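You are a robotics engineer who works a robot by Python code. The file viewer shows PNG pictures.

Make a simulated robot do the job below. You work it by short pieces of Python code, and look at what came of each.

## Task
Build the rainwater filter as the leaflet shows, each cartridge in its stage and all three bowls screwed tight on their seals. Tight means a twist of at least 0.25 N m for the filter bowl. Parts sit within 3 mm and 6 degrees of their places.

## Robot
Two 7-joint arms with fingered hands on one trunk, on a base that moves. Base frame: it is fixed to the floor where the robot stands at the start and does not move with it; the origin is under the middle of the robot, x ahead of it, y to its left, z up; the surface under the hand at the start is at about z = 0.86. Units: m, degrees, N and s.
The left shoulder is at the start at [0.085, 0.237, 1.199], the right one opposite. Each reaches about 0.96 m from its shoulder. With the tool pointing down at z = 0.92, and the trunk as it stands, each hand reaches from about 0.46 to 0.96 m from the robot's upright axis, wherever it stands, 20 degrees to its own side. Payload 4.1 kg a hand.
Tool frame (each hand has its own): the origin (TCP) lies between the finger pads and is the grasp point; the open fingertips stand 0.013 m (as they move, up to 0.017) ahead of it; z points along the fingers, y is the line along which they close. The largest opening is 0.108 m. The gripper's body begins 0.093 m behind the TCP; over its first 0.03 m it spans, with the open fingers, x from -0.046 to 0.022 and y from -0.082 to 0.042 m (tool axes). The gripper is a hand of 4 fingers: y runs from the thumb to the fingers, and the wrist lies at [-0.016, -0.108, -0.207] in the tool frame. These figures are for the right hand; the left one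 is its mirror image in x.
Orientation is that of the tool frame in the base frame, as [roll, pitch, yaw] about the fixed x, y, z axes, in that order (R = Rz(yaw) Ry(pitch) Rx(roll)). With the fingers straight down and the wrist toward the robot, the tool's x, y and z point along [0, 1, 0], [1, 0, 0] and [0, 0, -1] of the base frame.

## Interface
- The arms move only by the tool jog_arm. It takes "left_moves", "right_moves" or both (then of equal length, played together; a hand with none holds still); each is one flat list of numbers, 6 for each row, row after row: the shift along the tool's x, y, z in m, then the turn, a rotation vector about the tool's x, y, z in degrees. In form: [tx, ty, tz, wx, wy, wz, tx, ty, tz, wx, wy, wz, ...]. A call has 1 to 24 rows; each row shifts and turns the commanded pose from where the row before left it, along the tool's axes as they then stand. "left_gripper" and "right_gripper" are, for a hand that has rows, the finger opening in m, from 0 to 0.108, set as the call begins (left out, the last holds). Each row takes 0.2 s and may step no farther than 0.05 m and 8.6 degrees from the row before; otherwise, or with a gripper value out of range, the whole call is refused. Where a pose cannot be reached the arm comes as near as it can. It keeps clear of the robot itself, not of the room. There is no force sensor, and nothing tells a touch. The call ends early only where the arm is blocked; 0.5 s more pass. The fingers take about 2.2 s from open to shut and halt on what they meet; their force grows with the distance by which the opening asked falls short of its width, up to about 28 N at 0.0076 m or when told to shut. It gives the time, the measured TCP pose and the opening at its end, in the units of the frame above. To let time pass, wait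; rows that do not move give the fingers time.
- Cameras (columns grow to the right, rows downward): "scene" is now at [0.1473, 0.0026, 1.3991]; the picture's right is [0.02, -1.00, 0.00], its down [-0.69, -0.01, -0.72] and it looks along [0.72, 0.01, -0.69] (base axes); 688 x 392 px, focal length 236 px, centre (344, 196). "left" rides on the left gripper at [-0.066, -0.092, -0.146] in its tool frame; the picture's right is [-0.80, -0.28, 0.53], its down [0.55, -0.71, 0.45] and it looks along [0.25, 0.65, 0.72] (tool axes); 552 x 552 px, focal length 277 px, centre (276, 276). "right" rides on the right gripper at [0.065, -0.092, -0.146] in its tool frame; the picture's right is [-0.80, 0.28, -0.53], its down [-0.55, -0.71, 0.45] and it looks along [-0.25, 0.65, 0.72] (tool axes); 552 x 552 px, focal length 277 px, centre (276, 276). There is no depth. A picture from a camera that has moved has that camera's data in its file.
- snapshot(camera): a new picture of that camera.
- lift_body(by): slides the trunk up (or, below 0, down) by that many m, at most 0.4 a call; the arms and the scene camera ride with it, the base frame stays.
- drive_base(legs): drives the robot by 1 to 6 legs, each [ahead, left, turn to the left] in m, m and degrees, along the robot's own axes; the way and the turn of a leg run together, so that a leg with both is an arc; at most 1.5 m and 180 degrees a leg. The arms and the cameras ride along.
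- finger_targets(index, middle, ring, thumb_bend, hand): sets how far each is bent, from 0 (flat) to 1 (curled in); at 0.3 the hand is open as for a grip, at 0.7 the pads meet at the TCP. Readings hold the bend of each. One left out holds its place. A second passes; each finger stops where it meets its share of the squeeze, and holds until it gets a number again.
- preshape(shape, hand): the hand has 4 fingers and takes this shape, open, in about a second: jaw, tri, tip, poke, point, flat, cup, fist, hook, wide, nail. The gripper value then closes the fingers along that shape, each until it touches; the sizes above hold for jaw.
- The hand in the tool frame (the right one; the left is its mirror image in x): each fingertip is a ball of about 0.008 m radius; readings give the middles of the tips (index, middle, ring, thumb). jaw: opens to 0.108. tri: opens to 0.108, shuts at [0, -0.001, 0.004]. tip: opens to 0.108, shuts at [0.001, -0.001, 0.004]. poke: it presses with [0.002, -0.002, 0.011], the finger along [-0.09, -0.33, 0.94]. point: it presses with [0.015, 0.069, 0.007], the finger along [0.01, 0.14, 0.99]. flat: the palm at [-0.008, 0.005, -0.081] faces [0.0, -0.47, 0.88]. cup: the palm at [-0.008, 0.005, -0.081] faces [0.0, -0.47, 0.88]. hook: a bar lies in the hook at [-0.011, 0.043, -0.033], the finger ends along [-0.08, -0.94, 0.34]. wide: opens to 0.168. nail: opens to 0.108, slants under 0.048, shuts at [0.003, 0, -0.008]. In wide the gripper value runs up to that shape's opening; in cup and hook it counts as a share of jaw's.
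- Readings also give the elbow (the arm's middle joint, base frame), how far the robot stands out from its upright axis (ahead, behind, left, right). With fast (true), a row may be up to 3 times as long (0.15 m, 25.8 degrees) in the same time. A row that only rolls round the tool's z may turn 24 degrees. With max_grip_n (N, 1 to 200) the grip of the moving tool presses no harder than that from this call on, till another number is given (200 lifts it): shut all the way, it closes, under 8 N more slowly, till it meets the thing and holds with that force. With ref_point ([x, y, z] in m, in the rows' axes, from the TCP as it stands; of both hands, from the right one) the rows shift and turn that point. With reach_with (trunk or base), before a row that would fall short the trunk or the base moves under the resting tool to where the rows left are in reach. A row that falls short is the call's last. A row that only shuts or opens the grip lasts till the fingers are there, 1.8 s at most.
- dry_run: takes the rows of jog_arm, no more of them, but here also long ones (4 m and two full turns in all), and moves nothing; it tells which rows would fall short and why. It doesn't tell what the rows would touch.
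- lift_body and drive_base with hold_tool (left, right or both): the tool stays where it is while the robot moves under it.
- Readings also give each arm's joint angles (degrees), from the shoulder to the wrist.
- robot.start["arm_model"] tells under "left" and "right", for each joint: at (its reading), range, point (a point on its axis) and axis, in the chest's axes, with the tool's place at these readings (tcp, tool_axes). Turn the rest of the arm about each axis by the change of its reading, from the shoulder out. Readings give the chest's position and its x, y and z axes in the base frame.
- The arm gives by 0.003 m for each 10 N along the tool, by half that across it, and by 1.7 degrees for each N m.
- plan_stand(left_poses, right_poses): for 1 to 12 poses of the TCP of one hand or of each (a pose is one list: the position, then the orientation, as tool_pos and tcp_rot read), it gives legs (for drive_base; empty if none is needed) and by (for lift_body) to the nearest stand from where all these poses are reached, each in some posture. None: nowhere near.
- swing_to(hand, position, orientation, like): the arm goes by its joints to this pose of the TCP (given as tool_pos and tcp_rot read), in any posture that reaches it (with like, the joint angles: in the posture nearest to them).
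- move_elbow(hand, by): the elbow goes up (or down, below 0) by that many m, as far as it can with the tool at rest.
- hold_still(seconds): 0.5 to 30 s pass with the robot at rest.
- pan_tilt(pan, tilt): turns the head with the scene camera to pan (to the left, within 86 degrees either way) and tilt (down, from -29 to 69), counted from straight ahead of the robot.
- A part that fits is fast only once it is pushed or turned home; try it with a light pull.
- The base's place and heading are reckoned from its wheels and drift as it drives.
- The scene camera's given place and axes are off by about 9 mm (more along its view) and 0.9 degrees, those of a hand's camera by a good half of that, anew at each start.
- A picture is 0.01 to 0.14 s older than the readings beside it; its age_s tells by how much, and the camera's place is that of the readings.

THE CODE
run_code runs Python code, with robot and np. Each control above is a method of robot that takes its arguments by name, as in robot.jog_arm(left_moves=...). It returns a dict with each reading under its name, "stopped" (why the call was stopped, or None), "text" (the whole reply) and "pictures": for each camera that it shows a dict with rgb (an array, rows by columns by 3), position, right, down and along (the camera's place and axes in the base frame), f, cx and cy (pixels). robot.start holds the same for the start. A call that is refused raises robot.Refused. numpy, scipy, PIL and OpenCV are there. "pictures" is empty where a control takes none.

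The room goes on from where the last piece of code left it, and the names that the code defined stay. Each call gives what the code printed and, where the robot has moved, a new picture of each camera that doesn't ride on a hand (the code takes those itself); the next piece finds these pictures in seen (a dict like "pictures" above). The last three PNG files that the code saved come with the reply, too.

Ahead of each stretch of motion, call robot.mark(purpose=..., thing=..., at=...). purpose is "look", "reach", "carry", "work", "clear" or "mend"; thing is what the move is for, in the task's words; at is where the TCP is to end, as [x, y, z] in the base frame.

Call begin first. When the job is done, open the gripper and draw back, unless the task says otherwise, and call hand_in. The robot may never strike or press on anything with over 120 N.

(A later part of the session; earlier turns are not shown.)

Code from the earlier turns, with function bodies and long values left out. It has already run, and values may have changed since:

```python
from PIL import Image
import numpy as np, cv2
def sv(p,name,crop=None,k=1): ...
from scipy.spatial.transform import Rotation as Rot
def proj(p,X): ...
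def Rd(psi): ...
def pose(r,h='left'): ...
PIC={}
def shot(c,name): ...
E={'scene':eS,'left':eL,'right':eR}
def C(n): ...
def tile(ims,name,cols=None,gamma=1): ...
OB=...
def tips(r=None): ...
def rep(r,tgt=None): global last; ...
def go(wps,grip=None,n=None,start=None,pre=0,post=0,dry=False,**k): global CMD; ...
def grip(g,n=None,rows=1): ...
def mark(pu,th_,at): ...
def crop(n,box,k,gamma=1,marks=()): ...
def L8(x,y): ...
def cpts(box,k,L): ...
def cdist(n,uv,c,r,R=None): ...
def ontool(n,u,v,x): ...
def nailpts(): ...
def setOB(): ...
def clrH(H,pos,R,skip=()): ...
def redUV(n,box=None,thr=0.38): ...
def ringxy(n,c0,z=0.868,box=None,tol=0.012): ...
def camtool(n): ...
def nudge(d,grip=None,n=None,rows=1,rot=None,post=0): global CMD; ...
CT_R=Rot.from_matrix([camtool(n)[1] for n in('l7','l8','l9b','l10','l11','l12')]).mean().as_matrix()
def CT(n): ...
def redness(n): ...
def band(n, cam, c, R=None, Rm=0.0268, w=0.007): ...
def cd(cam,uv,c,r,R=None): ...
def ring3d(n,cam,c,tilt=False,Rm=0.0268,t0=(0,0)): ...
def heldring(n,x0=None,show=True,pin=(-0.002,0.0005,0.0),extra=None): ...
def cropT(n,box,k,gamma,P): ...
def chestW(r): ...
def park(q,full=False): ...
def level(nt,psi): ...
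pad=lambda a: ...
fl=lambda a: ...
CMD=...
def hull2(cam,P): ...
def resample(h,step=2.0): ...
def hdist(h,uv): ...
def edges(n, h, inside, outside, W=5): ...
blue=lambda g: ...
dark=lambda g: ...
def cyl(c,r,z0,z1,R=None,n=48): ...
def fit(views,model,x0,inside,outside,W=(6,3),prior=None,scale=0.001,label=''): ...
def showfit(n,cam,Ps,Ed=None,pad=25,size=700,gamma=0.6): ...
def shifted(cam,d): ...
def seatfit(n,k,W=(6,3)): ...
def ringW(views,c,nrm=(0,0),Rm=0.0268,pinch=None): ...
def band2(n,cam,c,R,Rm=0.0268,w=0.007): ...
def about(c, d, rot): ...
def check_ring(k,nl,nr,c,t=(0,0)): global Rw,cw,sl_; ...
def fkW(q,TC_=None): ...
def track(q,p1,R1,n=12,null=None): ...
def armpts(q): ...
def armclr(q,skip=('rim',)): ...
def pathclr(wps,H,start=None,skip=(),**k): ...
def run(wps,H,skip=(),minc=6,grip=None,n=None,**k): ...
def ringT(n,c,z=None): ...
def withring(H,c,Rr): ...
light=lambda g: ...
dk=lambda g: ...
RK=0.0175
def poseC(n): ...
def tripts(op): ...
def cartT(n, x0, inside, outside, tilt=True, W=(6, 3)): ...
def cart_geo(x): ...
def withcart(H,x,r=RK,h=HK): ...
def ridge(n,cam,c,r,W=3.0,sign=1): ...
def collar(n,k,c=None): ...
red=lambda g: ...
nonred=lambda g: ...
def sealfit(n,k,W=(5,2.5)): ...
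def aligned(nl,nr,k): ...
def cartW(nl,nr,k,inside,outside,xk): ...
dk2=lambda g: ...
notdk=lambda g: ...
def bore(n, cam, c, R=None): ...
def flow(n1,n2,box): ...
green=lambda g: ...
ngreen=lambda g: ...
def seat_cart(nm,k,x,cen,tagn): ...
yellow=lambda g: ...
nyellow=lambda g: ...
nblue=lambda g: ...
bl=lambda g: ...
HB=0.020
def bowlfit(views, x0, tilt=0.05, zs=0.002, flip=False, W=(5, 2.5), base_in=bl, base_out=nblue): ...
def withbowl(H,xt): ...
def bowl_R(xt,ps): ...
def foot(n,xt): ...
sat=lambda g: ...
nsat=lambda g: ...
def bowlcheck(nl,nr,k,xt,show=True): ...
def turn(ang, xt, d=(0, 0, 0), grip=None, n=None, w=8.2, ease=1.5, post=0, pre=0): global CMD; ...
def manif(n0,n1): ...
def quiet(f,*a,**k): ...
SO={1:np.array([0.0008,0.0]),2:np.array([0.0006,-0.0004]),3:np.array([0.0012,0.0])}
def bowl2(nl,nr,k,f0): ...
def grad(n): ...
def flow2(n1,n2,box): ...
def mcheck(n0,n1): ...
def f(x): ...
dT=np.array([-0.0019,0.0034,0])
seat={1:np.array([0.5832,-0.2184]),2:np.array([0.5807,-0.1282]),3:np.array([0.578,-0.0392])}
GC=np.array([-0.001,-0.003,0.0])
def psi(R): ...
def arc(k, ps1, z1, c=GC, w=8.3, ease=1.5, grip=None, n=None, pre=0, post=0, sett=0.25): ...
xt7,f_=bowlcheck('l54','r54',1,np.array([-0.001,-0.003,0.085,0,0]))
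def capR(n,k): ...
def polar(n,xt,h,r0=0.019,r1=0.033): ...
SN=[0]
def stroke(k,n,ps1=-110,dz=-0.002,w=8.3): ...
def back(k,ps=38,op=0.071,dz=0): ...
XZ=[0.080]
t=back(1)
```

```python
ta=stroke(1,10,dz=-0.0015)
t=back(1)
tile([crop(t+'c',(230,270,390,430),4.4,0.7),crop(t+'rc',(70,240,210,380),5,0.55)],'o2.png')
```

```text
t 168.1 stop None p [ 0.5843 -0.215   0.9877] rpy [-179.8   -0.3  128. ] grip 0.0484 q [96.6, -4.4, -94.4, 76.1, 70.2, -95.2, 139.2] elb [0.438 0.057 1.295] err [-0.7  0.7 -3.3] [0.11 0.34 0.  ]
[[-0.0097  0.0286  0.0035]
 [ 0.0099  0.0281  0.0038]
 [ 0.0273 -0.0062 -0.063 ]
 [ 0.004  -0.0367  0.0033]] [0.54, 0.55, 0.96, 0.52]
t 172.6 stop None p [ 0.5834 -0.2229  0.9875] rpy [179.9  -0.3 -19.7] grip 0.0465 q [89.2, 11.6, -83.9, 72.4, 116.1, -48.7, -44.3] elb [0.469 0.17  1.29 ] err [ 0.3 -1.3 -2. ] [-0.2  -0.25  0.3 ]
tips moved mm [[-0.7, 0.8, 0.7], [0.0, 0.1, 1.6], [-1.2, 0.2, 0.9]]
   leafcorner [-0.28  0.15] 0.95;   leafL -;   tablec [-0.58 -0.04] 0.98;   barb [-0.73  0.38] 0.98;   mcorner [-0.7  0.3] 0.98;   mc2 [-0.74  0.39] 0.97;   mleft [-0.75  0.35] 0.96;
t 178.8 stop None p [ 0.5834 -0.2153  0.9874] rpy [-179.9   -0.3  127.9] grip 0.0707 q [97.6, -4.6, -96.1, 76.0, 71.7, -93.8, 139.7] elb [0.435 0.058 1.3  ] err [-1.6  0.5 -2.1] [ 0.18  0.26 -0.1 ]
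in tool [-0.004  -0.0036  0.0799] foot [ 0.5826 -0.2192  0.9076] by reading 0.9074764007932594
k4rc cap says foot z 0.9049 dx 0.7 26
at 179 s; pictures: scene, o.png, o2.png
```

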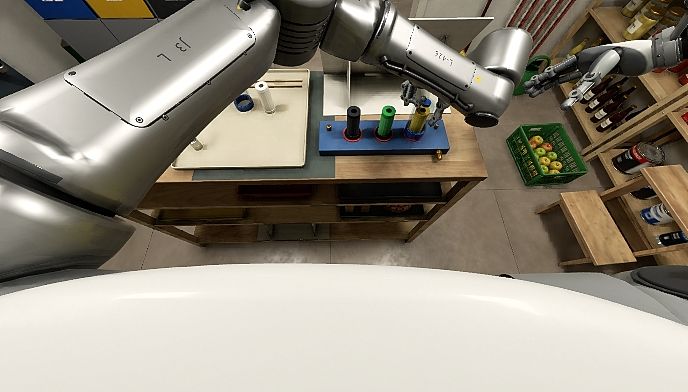

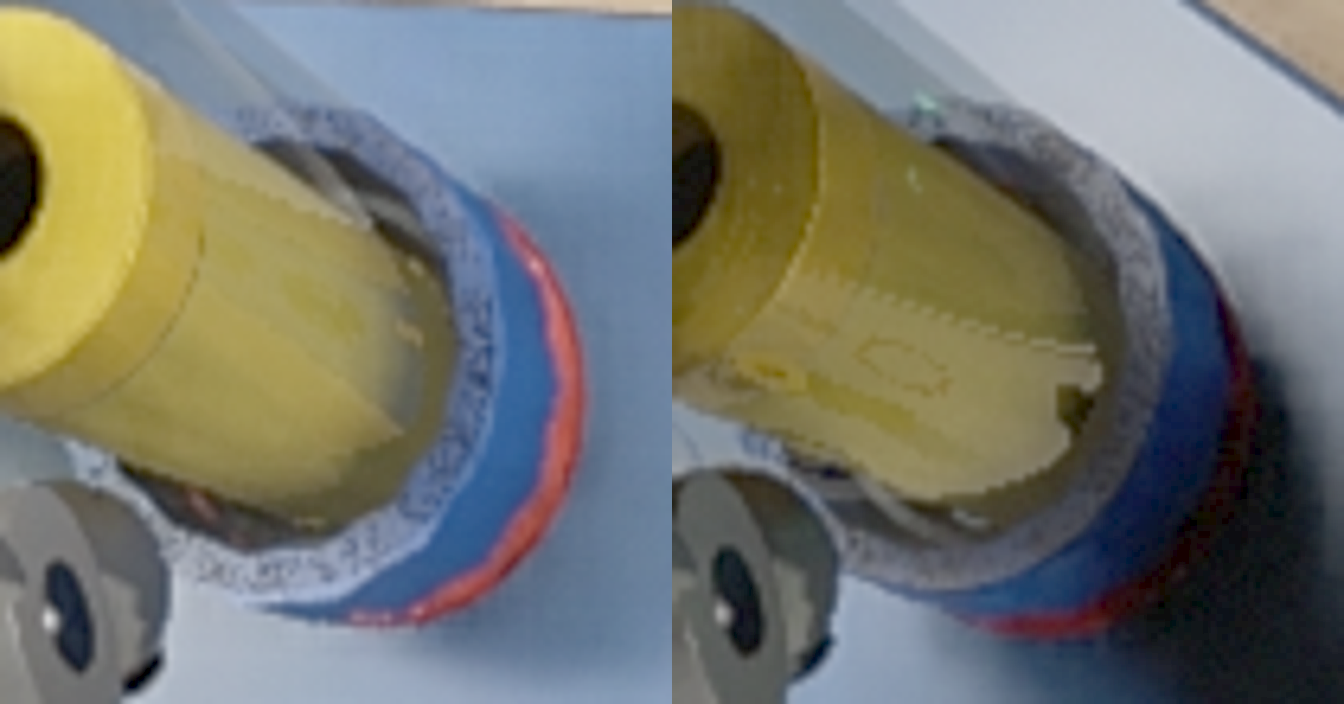

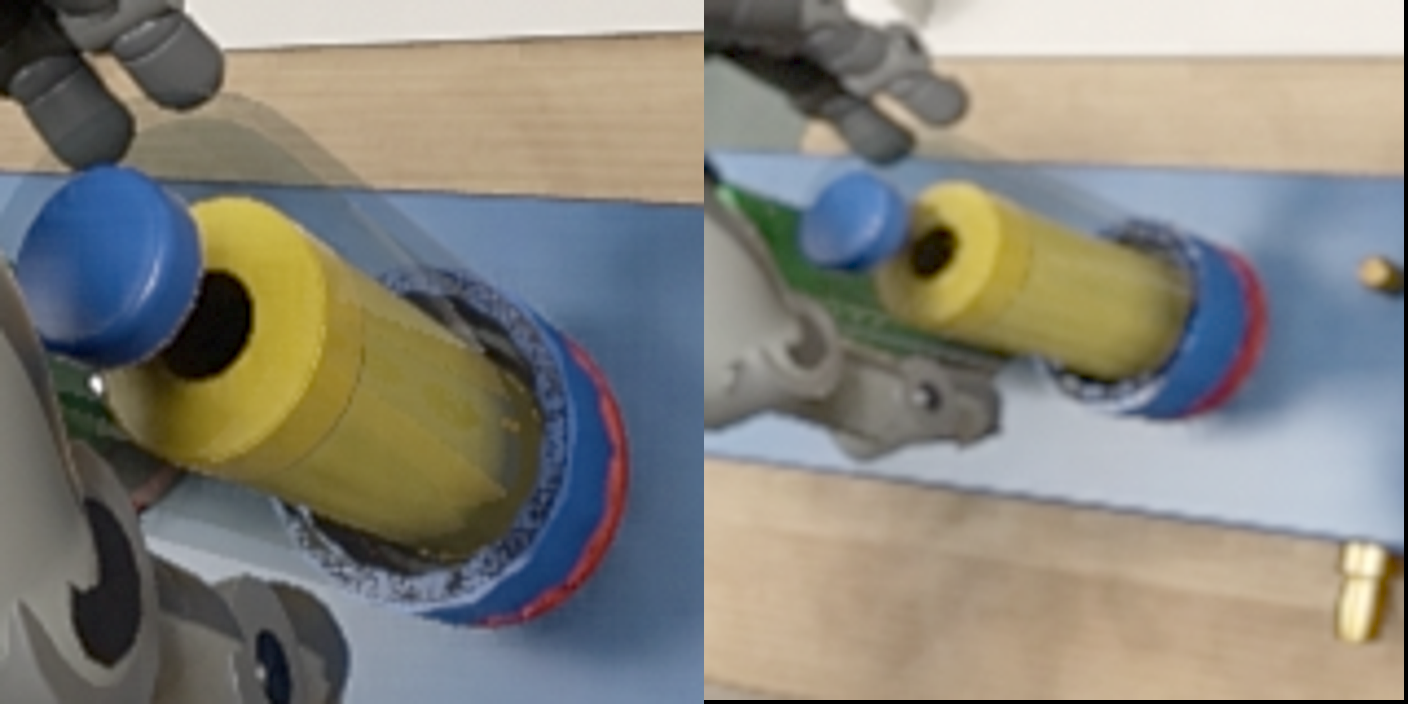

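```python
def capuv(n,guess):
    a=PIC[n]['rgb'].astype(np.float32);w=np.clip((a[...,2]-a[...,0]-35)/25,0,1);y,x_=np.mgrid[:552,:552];q=np.array(guess,float)
    for it in range(4):
        m=w*(np.hypot(x_+.5-q[0],y+.5-q[1])<13);q=np.array([(m*(x_+.5)).sum(),(m*(y+.5)).sum()])/m.sum()
    return q-flow2('r18',n,(190,350,215,375))[0]
ppm=(proj(C('r54'),[*seat[1],1.015])-proj(C('r54'),[*seat[1],1.016]));print(ppm)
def capdrop(n): return round(float((capuv(n,(99,283))-capuv('r51',(97,283)))@ppm/(ppm@ppm)),2)
print([capdrop(n) for n in('r51','r52','r54','k2rc','k4rc')])
ta=stroke(1,10,dz=-0.002);t=back(1);print('drop',capdrop(t+'rc'))
if capdrop(t+'rc')-capdrop('k4rc')>1.1:
    t_=t;ta=stroke(1,10,dz=-0.002);t=back(1);print('drop',capdrop(t+'rc'))
tile([crop(t+'c',(230,270,390,430),4.4,0.7),crop(t+'rc',(70,240,210,380),5,0.55)],'o2.png')
```

```text
[0.7392 0.2508]
[0.0, 0.22, 1.16, 3.25, 4.4]
t 180.3 stop None p [ 0.5837 -0.2153  0.9875] rpy [-179.9   -0.3  127.8] grip 0.0505 q [97.6, -4.6, -96.1, 76.0, 71.6, -93.8, 139.7] elb [0.435 0.058 1.3  ] err [-1.3  0.4 -2. ] [ 0.18  0.26 -0.2 ]
[[-0.0085  0.0302  0.0041]
 [ 0.0106  0.0279  0.0038]
 [ 0.0269 -0.0064 -0.0596]
 [ 0.0045 -0.0388  0.0025]] [0.53, 0.55, 0.95, 0.49]
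t 184.8 stop None p [ 0.584  -0.2222  0.9849] rpy [179.7   0.  -19.9] grip 0.0472 q [114.4, 0.3, -145.6, 68.8, 43.8, 42.2, 62.4] elb [0.432 0.071 1.396] err [ 0.9 -0.7 -2.6] [-0.28  0.1   0.1 ]
tips moved mm [[0.0, 0.0, 0.0], [0.0, 0.0, 0.0], [-1.3, 3.4, 0.7]]
   leafcorner [-0.35  0.2 ] 0.94;   leafL [-0.12 -1.97] 0.27;   tablec [-0.71  0.04] 0.99;   barb [-0.82  0.37] 0.98;   mcorner [-0.73  0.33] 0.97;   mc2 [-0.86  0.33] 0.97;   mleft [-0.73  0.25] 0.99;
t 190.9 stop None p [ 0.5828 -0.2127  0.985 ] rpy [-179.8   -0.1  128.3] grip 0.0716 q [98.5, -4.3, -96.6, 76.7, 72.8, -93.1, 140.5] elb [0.433 0.059 1.305] err [-2.1  3.1 -2.5] [-0.04  0.22  0.3 ]
in tool [-0.0043 -0.0031  0.08  ] foot [ 0.5832 -0.2182  0.9049] by reading 0.9050489598725503
k6rc cap says foot z 0.9028 dx 1.1 25
drop 6.34
t 193.0 stop None p [ 0.5829 -0.2126  0.9846] rpy [-179.7   -0.1  128.2] grip 0.0468 q [98.5, -4.3, -96.7, 76.7, 72.7, -93.0, 140.5] elb [0.433 0.059 1.305] err [-2.   3.2 -2.9] [-0.11  0.3   0.2 ]
[[-0.0099  0.0289  0.0033]
 [ 0.0084  0.0274  0.0044]
 [ 0.0274 -0.0076 -0.0656]
 [ 0.004  -0.0374  0.0033]] [0.54, 0.56, 0.99, 0.52]
t 197.5 stop None p [ 0.5853 -0.2212  0.9832] rpy [-179.8   -0.2  -20.1] grip 0.0463 q [114.3, 0.0, -145.9, 68.4, 43.6, 42.1, 62.5] elb [0.43  0.073 1.396] err [ 2.2  0.4 -2.3] [ 0.12 -0.26 -0.1 ]
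tips moved mm [[0.2, 2.1, 1.8], [1.2, 1.1, 0.1], [-1.4, 3.4, -0.2]]
   leafcorner [-0.34  0.18] 0.95;   leafL -;   tablec [-0.68  0.05] 0.99;   barb [-0.8   0.34] 0.98;   mcorner [-0.68  0.34] 0.97;   mc2 [-0.8  0.2] 0.95;   mleft [-0.63  0.19] 0.99;
t 203.6 stop None p [ 0.5814 -0.2122  0.9827] rpy [180.    0.  128.3] grip 0.0707 q [97.3, -4.7, -97.3, 76.5, 71.7, -92.9, 141.2] elb [0.435 0.056 1.308] err [-3.5  3.5 -2.8] [-0.   0.   0.3]
in tool [-0.0059 -0.0031  0.0788] foot [ 0.583  -0.2185  0.9022] by reading 0.9039226514956
k8rc cap says foot z 0.9024 dx 1.3 24
drop 7.55
at 204 s; pictures: scene, o.png, o2.png
```

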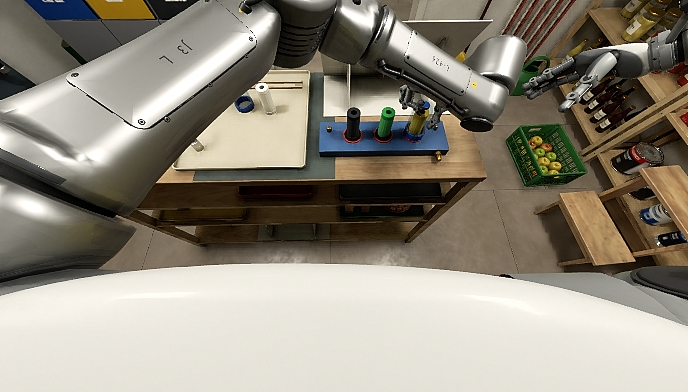

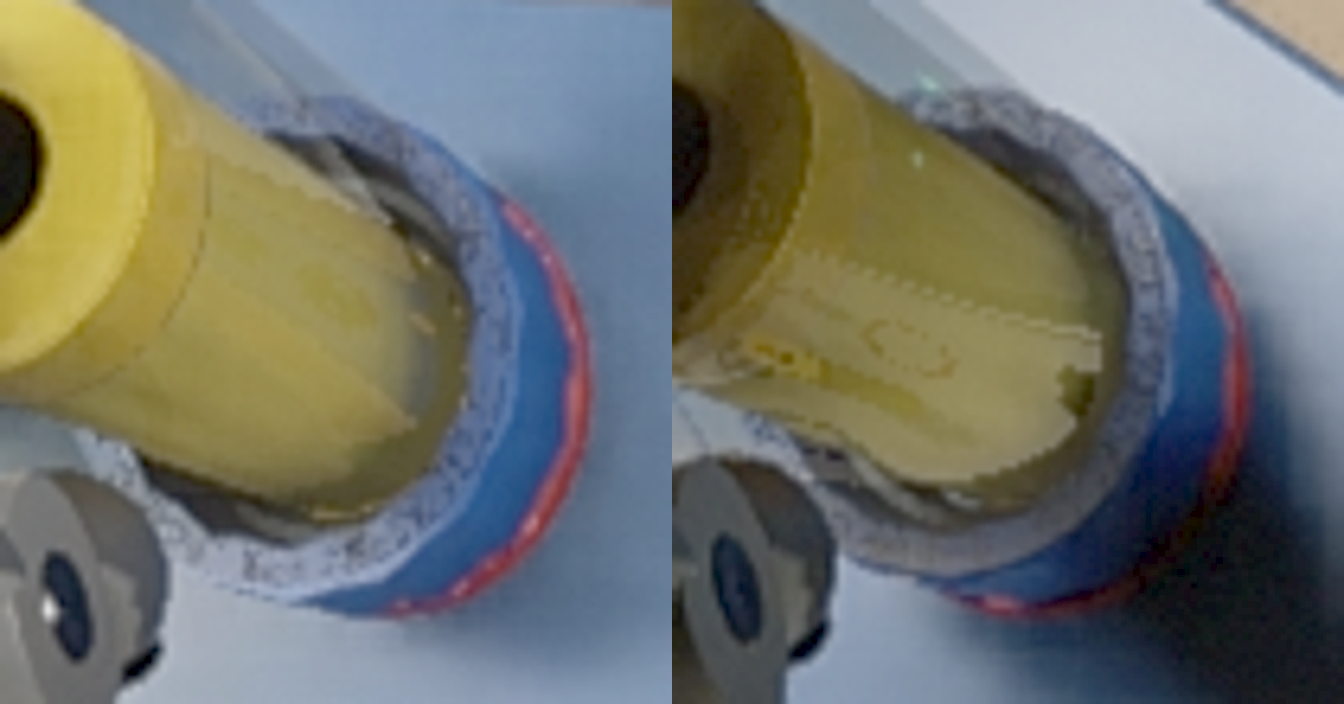

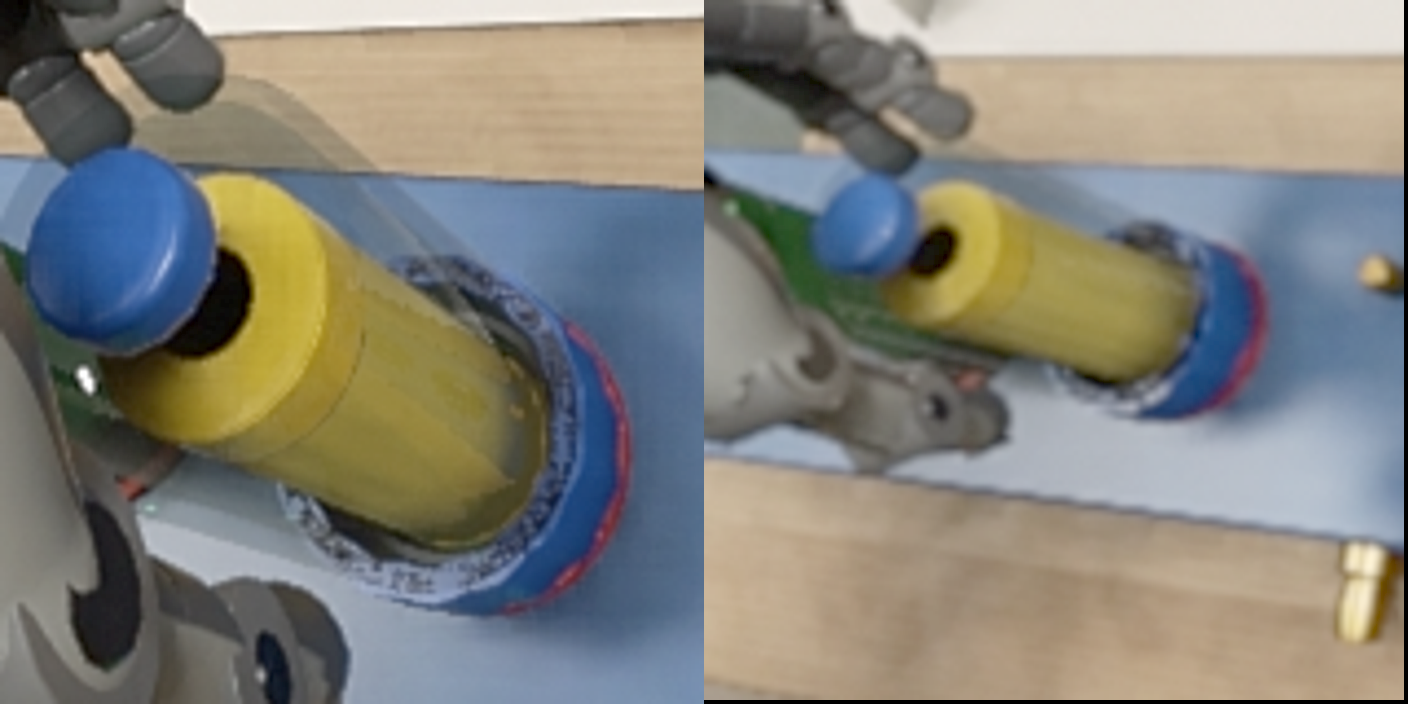

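```python
for n in('k3b','k5b','k7b','k8c'):
    q=PIC[n]['read']['left_joint angles'];print(n,armclr(q),PIC[n]['read']['chest position'])
sv(PIC['k7rb'],'r.png',(0,0,400,400),2.5)
```

```text
k3b (45, 'leaf12') [1.2567, 0.1919, 1.2892]
k5b (51, 'leaf8') [1.2564, 0.1925, 1.2858]
k7b (50, 'leaf8') [1.2572, 0.1914, 1.2872]
k8c (107, 'c1') [1.258, 0.1916, 1.2941]
at 204 s; pictures: r.png
```

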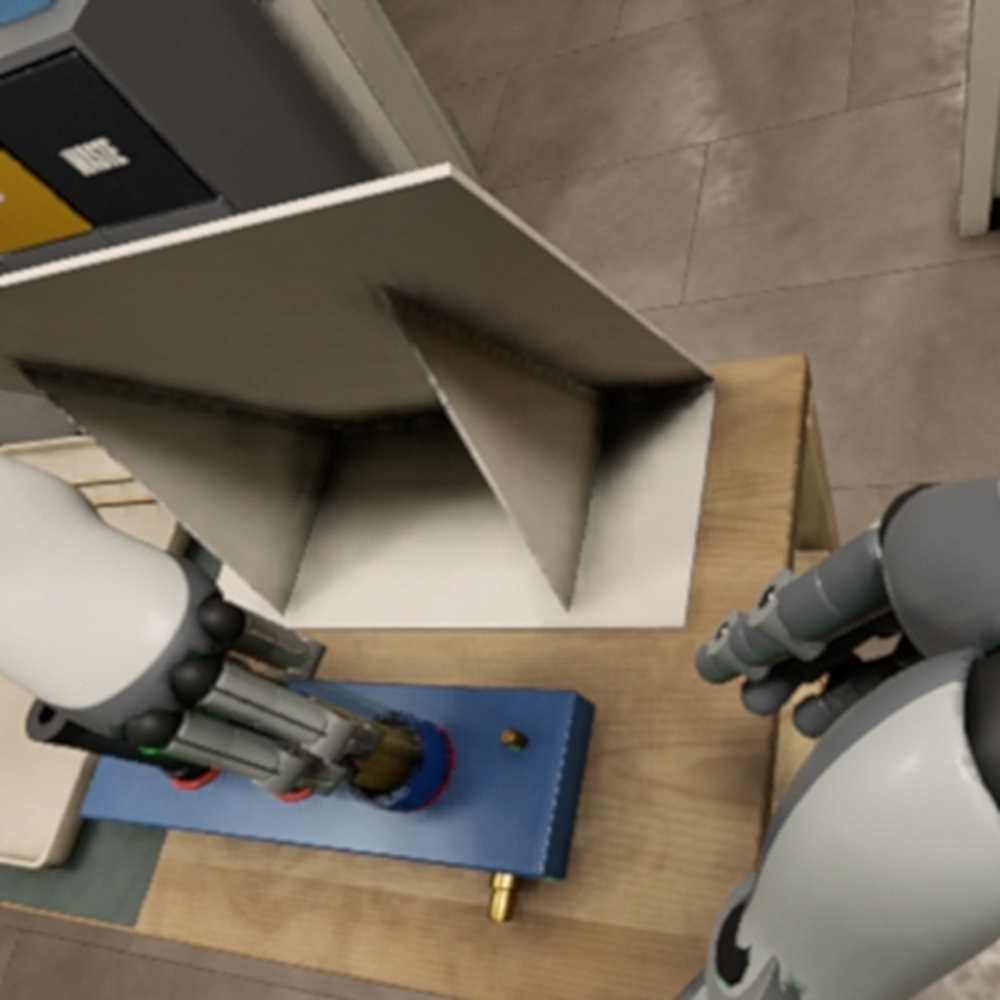

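```python
r=robot.move_elbow(hand='left',by=-0.07);rep(r,CMD)
def resync(n=None):
    global CMD
    p,R=pose(last)
    if n: p=0.5*(p+poseC(n)[0])
    CMD=(p,Rd(psi(CMD[1]))@Rot.from_matrix(Rd(psi(CMD[1])).T@R).as_matrix())
def stroke(k,n,ps1=-110,dz=-0.0018,w=8.3):
    SN[0]+=1;t='k%d'%SN[0]
    shot('left',t+'0');resync(t+'0');R=Rd(psi(CMD[1]));d=np.r_[seat[k]-(R@GC)[:2]-CMD[0][:2],0]
    if np.linalg.norm(d)>0.002: nudge(d,grip=0.0,n=n,post=5)
    else: grip(0.0,n=n)
    shot('left',t+'a');shot('right',t+'ra');t0=tips()[[0,1,3]];print('grip',last['left_grip_width'])
    arc(k,ps1,CMD[0][2]+dz,w=w);shot('left',t+'b');shot('right',t+'rb')
    print('tips moved mm',((tips()[[0,1,3]]-t0)*1000).round(1).tolist());mcheck('r18',t+'rb')
    tile([crop(t+x,(280,315,385,425),6.4,0.55) for x in'ab'],'o.png');return t
ta=stroke(1,10);t=back(1,ps=35);print('drop',capdrop(t+'rc'))
tile([crop(t+'c',(230,270,390,430),4.4,0.7),crop(t+'rc',(70,240,210,380),5,0.55)],'o2.png')
```

```text
t 204.5 stop None p [ 0.5822 -0.2131  0.983 ] rpy [180.    0.  128.3] grip 0.0707 q [86.5, -5.4, -85.9, 74.9, 57.2, -103.9, 135.1] elb [0.436 0.073 1.239] err [-2.8  2.7 -2.5] [-0.   0.   0.3]
t 206.2 stop None p [ 0.5857 -0.216   0.9844] rpy [179.9   0.  128.3] grip 0.0496 q [87.1, -6.0, -86.9, 73.4, 58.0, -102.6, 134.9] elb [0.434 0.068 1.244] err [ 0.8 -0.2  1.7] [ 0.06 -0.08  0.  ]
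moved [ 3.5 -2.8  1.4] tips [-0.0083  0.0288  0.0044  0.0044 -0.0372  0.0029]
grip 0.0496
t 210.7 stop None p [ 0.5834 -0.223   0.9822] rpy [179.8   0.2 -20.3] grip 0.0474 q [87.0, 10.4, -81.8, 70.6, 113.9, -51.0, -45.2] elb [0.468 0.167 1.277] err [ 0.3 -1.4  1.3] [-0.12  0.26 -0.3 ]
tips moved mm [[-1.9, 0.0, 0.3], [0.0, 0.0, 0.0], [0.0, -0.1, 0.0]]
   leafcorner [-0.09 -0.11] 0.96;   leafL -;   tablec [-0.28 -0.14] 0.98;   barb [-0.33  0.1 ] 0.98;   mcorner [-0.28  0.11] 0.98;   mc2 [-0.31 -0.16] 0.95;   mleft [-0.32  0.06] 0.97;
t 216.6 stop None p [ 0.5855 -0.2167  0.9807] rpy [179.9  -0.2 124.8] grip 0.0728 q [91.7, -4.7, -92.6, 75.6, 63.3, -96.3, 135.7] elb [0.439 0.066 1.276] err [ 0.4 -0.8 -0.2] [ 0.22  0.03 -0.2 ]
in tool [-0.0001 -0.0036  0.0788] foot [ 0.5826 -0.2192  0.9018] by reading 0.9018925309790211
k10rc cap says foot z 0.9007 dx 1.1 22
drop 9.21
at 217 s; pictures: scene, o.png, o2.png
```

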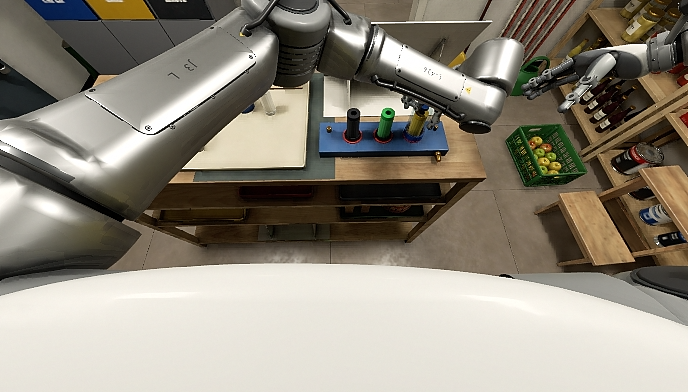

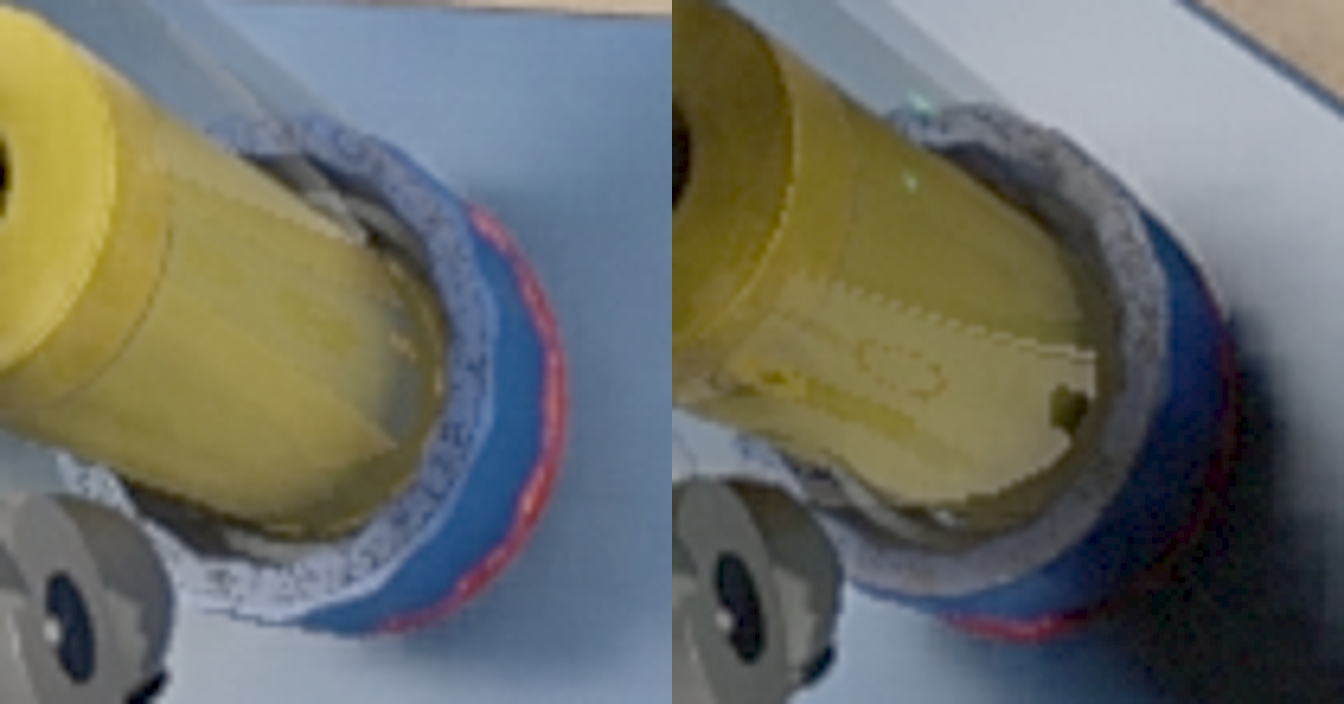

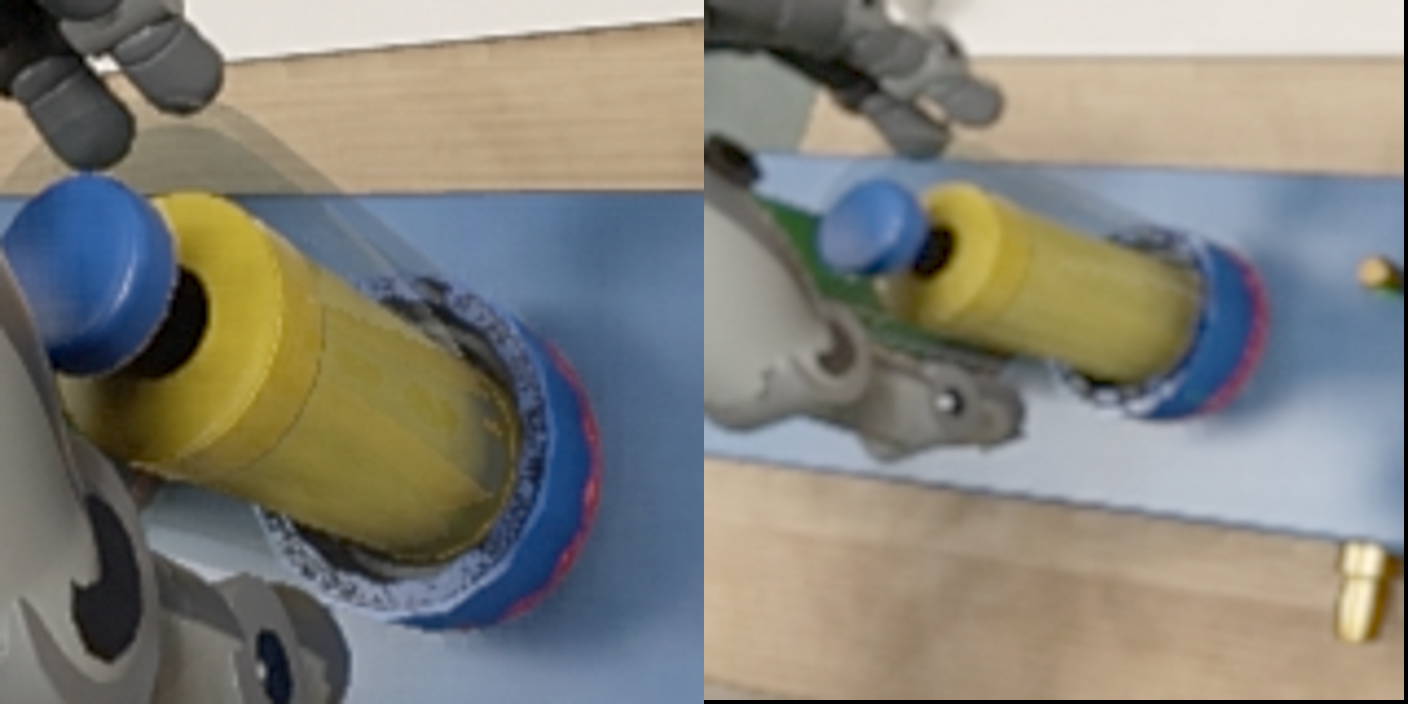

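```python
ims=[]
for n in('k9a','k9b','k10c','k7a','k7b'):
    xt,_=quiet(bowlfit,[(n,CT(n))],np.array([-0.001,-0.003,0.079,0,0]),flip=True,base_in=sat,base_out=nsat,W=(4,2),zs=0.0005,tilt=0.005)
    ims.append(polar(n,xt,HB).resize((1440,180),Image.BICUBIC))
ims.append(polar('l48',quiet(bowlfit,[('l48',CT('l48'))],np.array([-0.003,-0.001,0.0857,0,0]),flip=True)[0],HB).resize((1440,180),Image.BICUBIC))
tile(ims,'o.png',1,0.6)
```

```text
at 217 s; pictures: o.png
```

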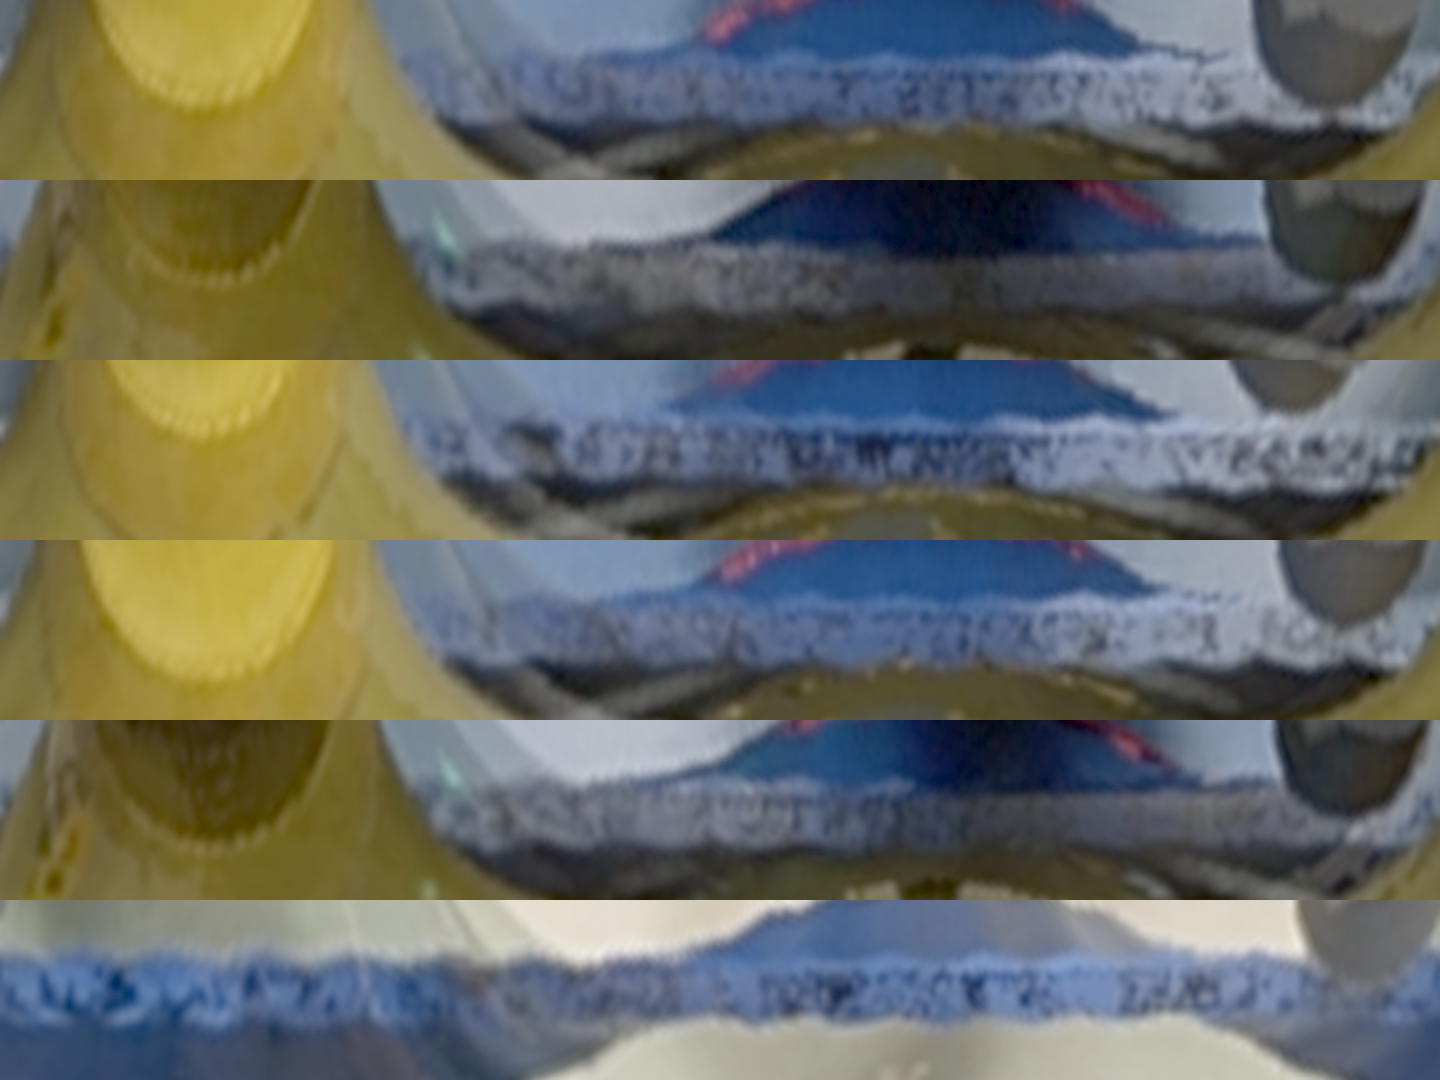

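```python
from scipy.ndimage import gaussian_filter,gaussian_filter1d
def phase(n,z0=None,x0=None):
    xt,_=quiet(bowlfit,[(n,CT(n))],np.array([-0.001,-0.003,z0 or XZ[0],0,0]) if x0 is None else x0,flip=True,base_in=sat,base_out=nsat,W=(4,2),zs=0.0005,tilt=0.005)
    P=np.log(np.array(polar(n,xt,HB)).astype(float)[...,2]+15);r=np.linspace(0.033,0.019,90);g=-np.gradient(gaussian_filter(P,(1.2,2)),axis=0)
    sel=(r>0.0208)&(r<0.0246);w=np.maximum(g[sel],0)**2;e=(w*r[sel,None]).sum(0)/(w.sum(0)+1e-9);st_=np.sqrt(w.sum(0));t=np.radians(np.arange(0,360,0.5))
    m=(np.degrees(t)>112)&(np.degrees(t)<350)&((np.degrees(t)<312)|(np.degrees(t)>345));wt=np.minimum(st_,np.median(st_[m]))*m
    hp=np.clip(e-gaussian_filter1d(e*wt,22)/(gaussian_filter1d(wt,22)+1e-9),-0.0008,0.0008);c=(hp*wt*np.exp(-14j*t)).sum()/wt.sum()
    return -np.degrees(np.angle(c))/14,abs(c)*2000
PER=360/14
def slip(a,b,**k):
    pa,qa=phase(a,**k);pb,qb=phase(b,**k);return round((pa-pb+PER/2)%PER-PER/2,1),round(qa,2),round(qb,2)
for t_ in('k1','k3','k5','k7','k9'): print(t_,slip(t_+'a',t_+'b'))
for a_,b_ in(('k1b','k2c'),('k3b','k4c'),('k9b','k10c')):
    dps=psi(PIC[b_]['pose'][1])-psi(PIC[a_]['pose'][1]);print(slip(a_,b_),'expected',round((-dps+PER/2)%PER-PER/2,1))
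```

```text
k1 (np.float64(-12.6), np.float64(0.09), np.float64(0.02))
k3 (np.float64(12.1), np.float64(0.08), np.float64(0.04))
k5 (np.float64(-2.8), np.float64(0.09), np.float64(0.02))
k7 (np.float64(-1.2), np.float64(0.1), np.float64(0.05))
k9 (np.float64(7.4), np.float64(0.09), np.float64(0.09))
(np.float64(-11.8), np.float64(0.02), np.float64(0.13)) expected 6.0
(np.float64(-12.0), np.float64(0.04), np.float64(0.12)) expected 6.7
(np.float64(-9.6), np.float64(0.09), np.float64(0.14)) expected 9.2
at 217 s; pictures: none, as the robot has not moved
```

```python
def edgeprof(n,xt,h,rlo,rhi,sgn,ch=None):
    A=np.array(polar(n,xt,h)).astype(float);P=np.log(A[...,2]+15) if ch is None else ch(A);r=np.linspace(0.033,0.019,90);g=-sgn*np.gradient(gaussian_filter(P,(1.2,2)),axis=0)
    sel=(r>rlo)&(r<rhi);w=np.maximum(g[sel],0)**2;return (w*r[sel,None]).sum(0)/(w.sum(0)+1e-9),np.sqrt(w.sum(0))
def spec(e,wt,Ns=range(8,25)):
    t=np.radians(np.arange(0,360,0.5));hp=np.clip(e-gaussian_filter1d(e*wt,25,mode='wrap')/(gaussian_filter1d(wt,25,mode='wrap')+1e-9),-0.0008,0.0008)
    return {N:round(abs((hp*wt*np.exp(-1j*N*t)).sum()/wt.sum())*2000,2) for N in Ns}
deg=np.arange(0,360,0.5)
x48=quiet(bowlfit,[('l48',CT('l48'))],np.array([-0.003,-0.001,0.0857,0,0]),flip=True)[0]
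e,s_=edgeprof('l48',x48,HB,0.0208,0.0246,-1,lambda A:np.log(A[...,0]+15));print(spec(e,((deg>160)&(deg<290))*1.0))
e,s_=edgeprof('l48',x48,HB,0.026,0.031,1,lambda A:np.log(A[...,0]+15));print(spec(e,((deg<170)|(deg>345))*1.0))
for n in('k9a','k10c','k7a'):
    xt,_=quiet(bowlfit,[(n,CT(n))],np.array([-0.001,-0.003,0.079,0,0]),flip=True,base_in=sat,base_out=nsat,W=(4,2),zs=0.0005,tilt=0.005)
    e,s_=edgeprof(n,xt,HB,0.0208,0.0246,1);print(n,spec(e,((deg>112)&(deg<350))*1.0))
    e,s_=edgeprof(n,xt,HB,0.026,0.031,-1,lambda A:np.log(A[...,0]+15));print(n,'outer',spec(e,((deg>175)&(deg<285))*1.0))
```

```text
{8: np.float64(0.01), 9: np.float64(0.04), 10: np.float64(0.05), 11: np.float64(0.05), 12: np.float64(0.07), 13: np.float64(0.08), 14: np.float64(0.13), 15: np.float64(0.2), 16: np.float64(0.22), 17: np.float64(0.16), 18: np.float64(0.07), 19: np.float64(0.03), 20: np.float64(0.03), 21: np.float64(0.0), 22: np.float64(0.01), 23: np.float64(0.03), 24: np.float64(0.04)}
{8: np.float64(0.12), 9: np.float64(0.18), 10: np.float64(0.06), 11: np.float64(0.14), 12: np.float64(0.1), 13: np.float64(0.09), 14: np.float64(0.04), 15: np.float64(0.24), 16: np.float64(0.39), 17: np.float64(0.27), 18: np.float64(0.14), 19: np.float64(0.16), 20: np.float64(0.12), 21: np.float64(0.09), 22: np.float64(0.07), 23: np.float64(0.08), 24: np.float64(0.1)}
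k9a {8: np.float64(0.06), 9: np.float64(0.12), 10: np.float64(0.13), 11: np.float64(0.12), 12: np.float64(0.02), 13: np.float64(0.09), 14: np.float64(0.06), 15: np.float64(0.09), 16: np.float64(0.25), 17: np.float64(0.15), 18: np.float64(0.09), 19: np.float64(0.04), 20: np.float64(0.13), 21: np.float64(0.04), 22: np.float64(0.05), 23: np.float64(0.04), 24: np.float64(0.09)}
k9a outer {8: np.float64(0.04), 9: np.float64(0.11), 10: np.float64(0.16), 11: np.float64(0.15), 12: np.float64(0.09), 13: np.float64(0.08), 14: np.float64(0.13), 15: np.float64(0.17), 16: np.float64(0.17), 17: np.float64(0.14), 18: np.float64(0.1), 19: np.float64(0.03), 20: np.float64(0.05), 21: np.float64(0.1), 22: np.float64(0.1), 23: np.float64(0.07), 24: np.float64(0.06)}
k10c {8: np.float64(0.06), 9: np.float64(0.15), 10: np.float64(0.2), 11: np.float64(0.12), 12: np.float64(0.1), 13: np.float64(0.03), 14: np.float64(0.15), 15: np.float64(0.1), 16: np.float64(0.22), 17: np.float64(0.06), 18: np.float64(0.12), 19: np.float64(0.12), 20: np.float64(0.07), 21: np.float64(0.05), 22: np.float64(0.09), 23: np.float64(0.05), 24: np.float64(0.02)}
k10c outer {8: np.float64(0.04), 9: np.float64(0.03), 10: np.float64(0.06), 11: np.float64(0.09), 12: np.float64(0.1), 13: np.float64(0.06), 14: np.float64(0.05), 15: np.float64(0.14), 16: np.float64(0.22), 17: np.float64(0.22), 18: np.float64(0.16), 19: np.float64(0.08), 20: np.float64(0.09), 21: np.float64(0.13), 22: np.float64(0.14), 23: np.float64(0.17), 24: np.float64(0.19)}
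k7a {8: np.float64(0.07), 9: np.float64(0.04), 10: np.float64(0.04), 11: np.float64(0.02), 12: np.float64(0.06), 13: np.float64(0.07), 14: np.float64(0.12), 15: np.float64(0.07), 16: np.float64(0.27), 17: np.float64(0.09), 18: np.float64(0.09), 19: np.float64(0.05), 20: np.float64(0.11), 21: np.float64(0.04), 22: np.float64(0.08), 23: np.float64(0.02), 24: np.float64(0.05)}
k7a outer {8: np.float64(0.06), 9: np.float64(0.02), 10: np.float64(0.03), 11: np.float64(0.05), 12: np.float64(0.04), 13: np.float64(0.06), 14: np.float64(0.15), 15: np.float64(0.23), 16: np.float64(0.25), 17: np.float64(0.2), 18: np.float64(0.12), 19: np.float64(0.05), 20: np.float64(0.07), 21: np.float64(0.07), 22: np.float64(0.04), 23: np.float64(0.04), 24: np.float64(0.06)}
at 217 s; pictures: none, as the robot has not moved
```

```python
import inspect
names=['stroke','back','turn','arc','capdrop','capR','phase','slip','mcheck','bowlfit','bowlcheck','bowl2','foot','aligned','go','run','nudge','grip','rep','shot','withbowl','bowl_R','level','about','Rd','psi','resync','polar','edgeprof','quiet']
PER=22.5
def phase(n,z0=None,x0=None):
    xt,_=quiet(bowlfit,[(n,CT(n))],np.array([-0.001,-0.003,z0 or XZ[0],0,0]) if x0 is None else x0,flip=True,base_in=sat,base_out=nsat,W=(4,2),zs=0.0005,tilt=0.005)
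    P=np.log(np.array(polar(n,xt,HB)).astype(float)[...,2]+15);r=np.linspace(0.033,0.019,90);g=-np.gradient(gaussian_filter(P,(1.2,2)),axis=0)
    sel=(r>0.0208)&(r<0.0246);w=np.maximum(g[sel],0)**2;e=(w*r[sel,None]).sum(0)/(w.sum(0)+1e-9);st_=np.sqrt(w.sum(0));t=np.radians(np.arange(0,360,0.5))
    m=(np.degrees(t)>112)&(np.degrees(t)<350)&((np.degrees(t)<312)|(np.degrees(t)>345));wt=np.minimum(st_,np.median(st_[m]))*m
    hp=np.clip(e-gaussian_filter1d(e*wt,22)/(gaussian_filter1d(wt,22)+1e-9),-0.0008,0.0008);c=(hp*wt*np.exp(-16j*t)).sum()/wt.sum()
    return -np.degrees(np.angle(c))/16,abs(c)*2000
for t in ['k1','k3','k5','k7','k9']:
    try: print(t,slip(t+'a',t+'b'),round(capdrop(t+'ra'),2),round(capdrop(t+'rb'),2))
    except Exception as e: print(t,e)
print(capdrop('k10rc'))
```

```text
code100:5: RuntimeWarning: invalid value encountered in divide
  m=w*(np.hypot(x_+.5-q[0],y+.5-q[1])<13);q=np.array([(m*(x_+.5)).sum(),(m*(y+.5)).sum()])/m.sum()
k1 (np.float64(-0.8), np.float64(0.26), np.float64(0.22)) 0.9 nan
k3 (np.float64(-0.2), np.float64(0.29), np.float64(0.29)) 2.43 nan
k5 (np.float64(0.5), np.float64(0.31), np.float64(0.22)) 4.06 nan
k7 (np.float64(1.4), np.float64(0.24), np.float64(0.26)) 6.58 nan
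k9 (np.float64(4.2), np.float64(0.26), np.float64(0.16)) 7.39 nan
9.21
at 217 s; pictures: none, as the robot has not moved
```

```python
def mshift(n):
    v=[]
    for b in [(190,350,215,375),(218,268,245,292),(208,338,235,358),(20,312,45,336)]:
        try: v.append(np.array(quiet(flow2,'r18',n,b)[0],float))
        except Exception as e: v.append(np.array([np.nan,np.nan]))
    return np.array(v)
print(flow2('r18','k10rc',(190,350,215,375)))
mark('work','bowl',np.r_[seat[1],0.979])
SN[0]+=1;t='k%d'%SN[0];k=1
shot('left',t+'0');resync(t+'0');grip(0.0,n=10)
shot('left',t+'a');shot('right',t+'ra');t0=tips()[[0,1,3]]
arc(k,-37,CMD[0][2]-0.0008);shot('left',t+'m');shot('right',t+'rm')
print('slip',slip(t+'a',t+'m'),'tips',((tips()[[0,1,3]]-t0)*1000).round(1).tolist());mcheck('r18',t+'rm')
tile([crop(t+x,(280,315,385,425),6.4,0.55) for x in'am'],'o.png')
```

```text
(array([-0.27,  0.07]), 0.98)
t 218.7 stop None p [ 0.5859 -0.2149  0.9811] rpy [-179.9   -0.2  124.5] grip 0.0472 q [91.7, -4.6, -92.7, 75.8, 63.2, -96.2, 135.6] elb [0.437 0.069 1.276] err [0.3 2.  0.5] [-0.11  0.16 -0.3 ]
[[-0.0091  0.0282  0.0036]
 [ 0.0103  0.0272  0.0036]
 [ 0.027  -0.0069 -0.0646]
 [ 0.0043 -0.0374  0.0036]] [0.55, 0.56, 0.99, 0.51]
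t 221.4 stop None p [ 0.5863 -0.2204  0.9793] rpy [179.8  -0.2  53. ] grip 0.0465 q [91.6, 13.5, -101.5, 94.5, 44.1, -50.7, 86.9] elb [0.473 0.183 1.312] err [ 0.1 -1.  -0.5] [ 0.04 -0.28 -0.  ]
slip (np.float64(-1.0), np.float64(0.2), np.float64(0.14)) tips [[-0.2, 0.7, 0.6], [-0.5, 1.1, 1.7], [0.0, 0.2, -0.9]]
   leafcorner [-0.13  0.04] 0.99;   leafL [-4.19  1.58] 0.44;   tablec [-0.2  -0.11] 0.99;   barb [-0.23  0.18] 0.97;   mcorner [-0.2   0.35] 0.95;   mc2 [-0.23  0.07] 0.97;   mleft [-0.27  0.16] 0.94;
at 221 s; pictures: scene, o.png
```

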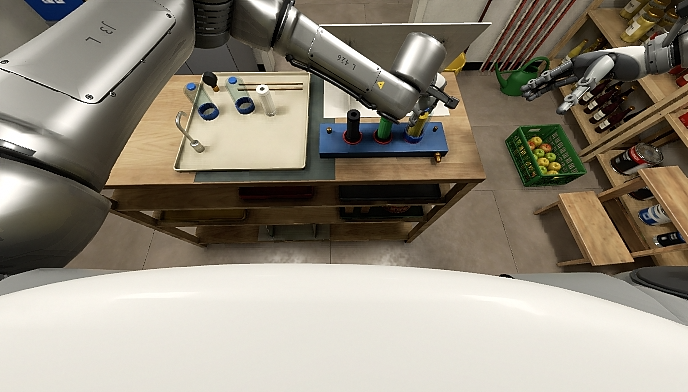

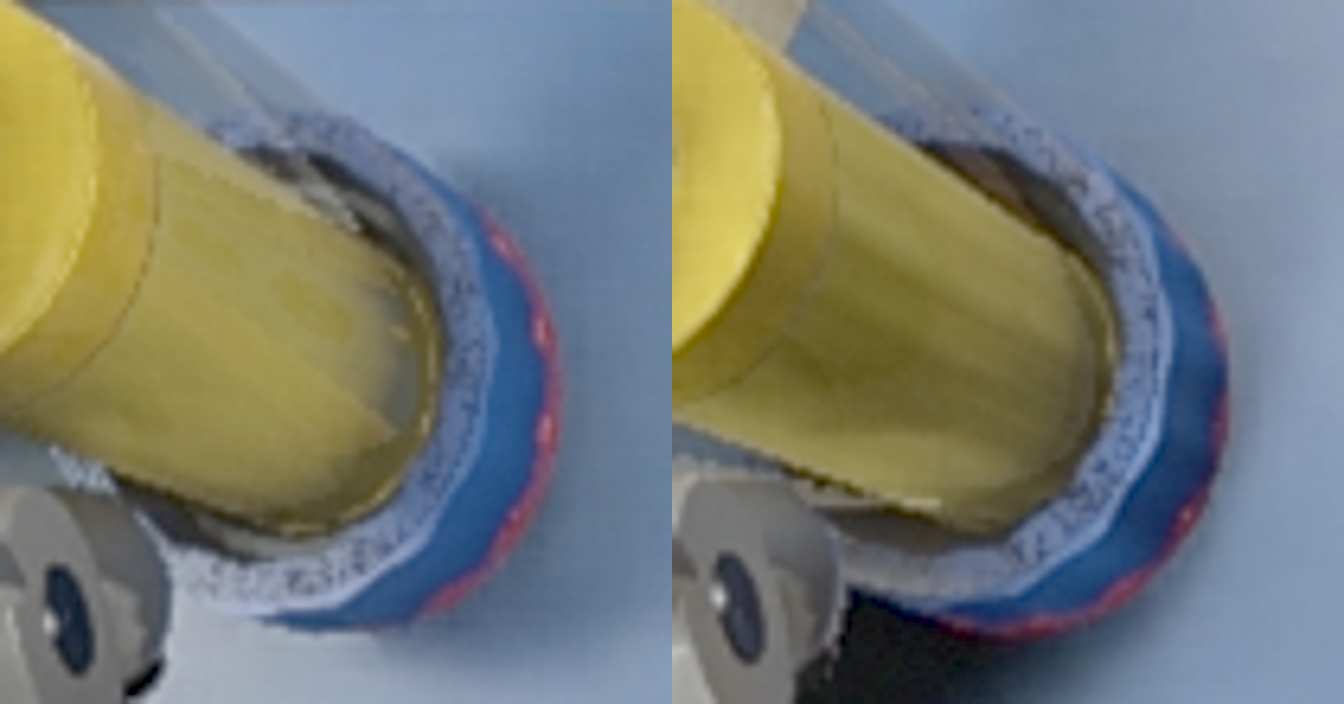

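```python
arc(k,-110,CMD[0][2]-0.0008);shot('left',t+'b');shot('right',t+'rb')
print('slip',slip(t+'m',t+'b'),'tips',((tips()[[0,1,3]]-t0)*1000).round(1).tolist());mcheck('r18',t+'rb')
tile([crop(t+x,(280,315,385,425),6.4,0.55) for x in'mb'],'o.png')
```

```text
t 224.1 stop None p [ 0.583  -0.2237  0.9799] rpy [179.6  -0.1 -20.1] grip 0.0465 q [86.9, 10.4, -83.7, 70.8, 114.8, -48.6, -45.8] elb [0.468 0.172 1.284] err [-0.1 -2.1  0.9] [-0.41  0.04 -0.1 ]
slip (np.float64(0.1), np.float64(0.14), np.float64(0.29)) tips [[-0.2, 0.7, 0.6], [-0.5, 1.1, 1.7], [0.0, 0.2, -0.9]]
   leafcorner [-0.17 -0.09] 0.95;   leafL -;   tablec [-0.46 -0.16] 0.98;   barb [-0.6   0.27] 0.98;   mcorner [-0.51  0.18] 0.97;   mc2 [-0.61  0.23] 0.97;   mleft [-0.57  0.17] 0.96;
at 224 s; pictures: scene, o.png
```

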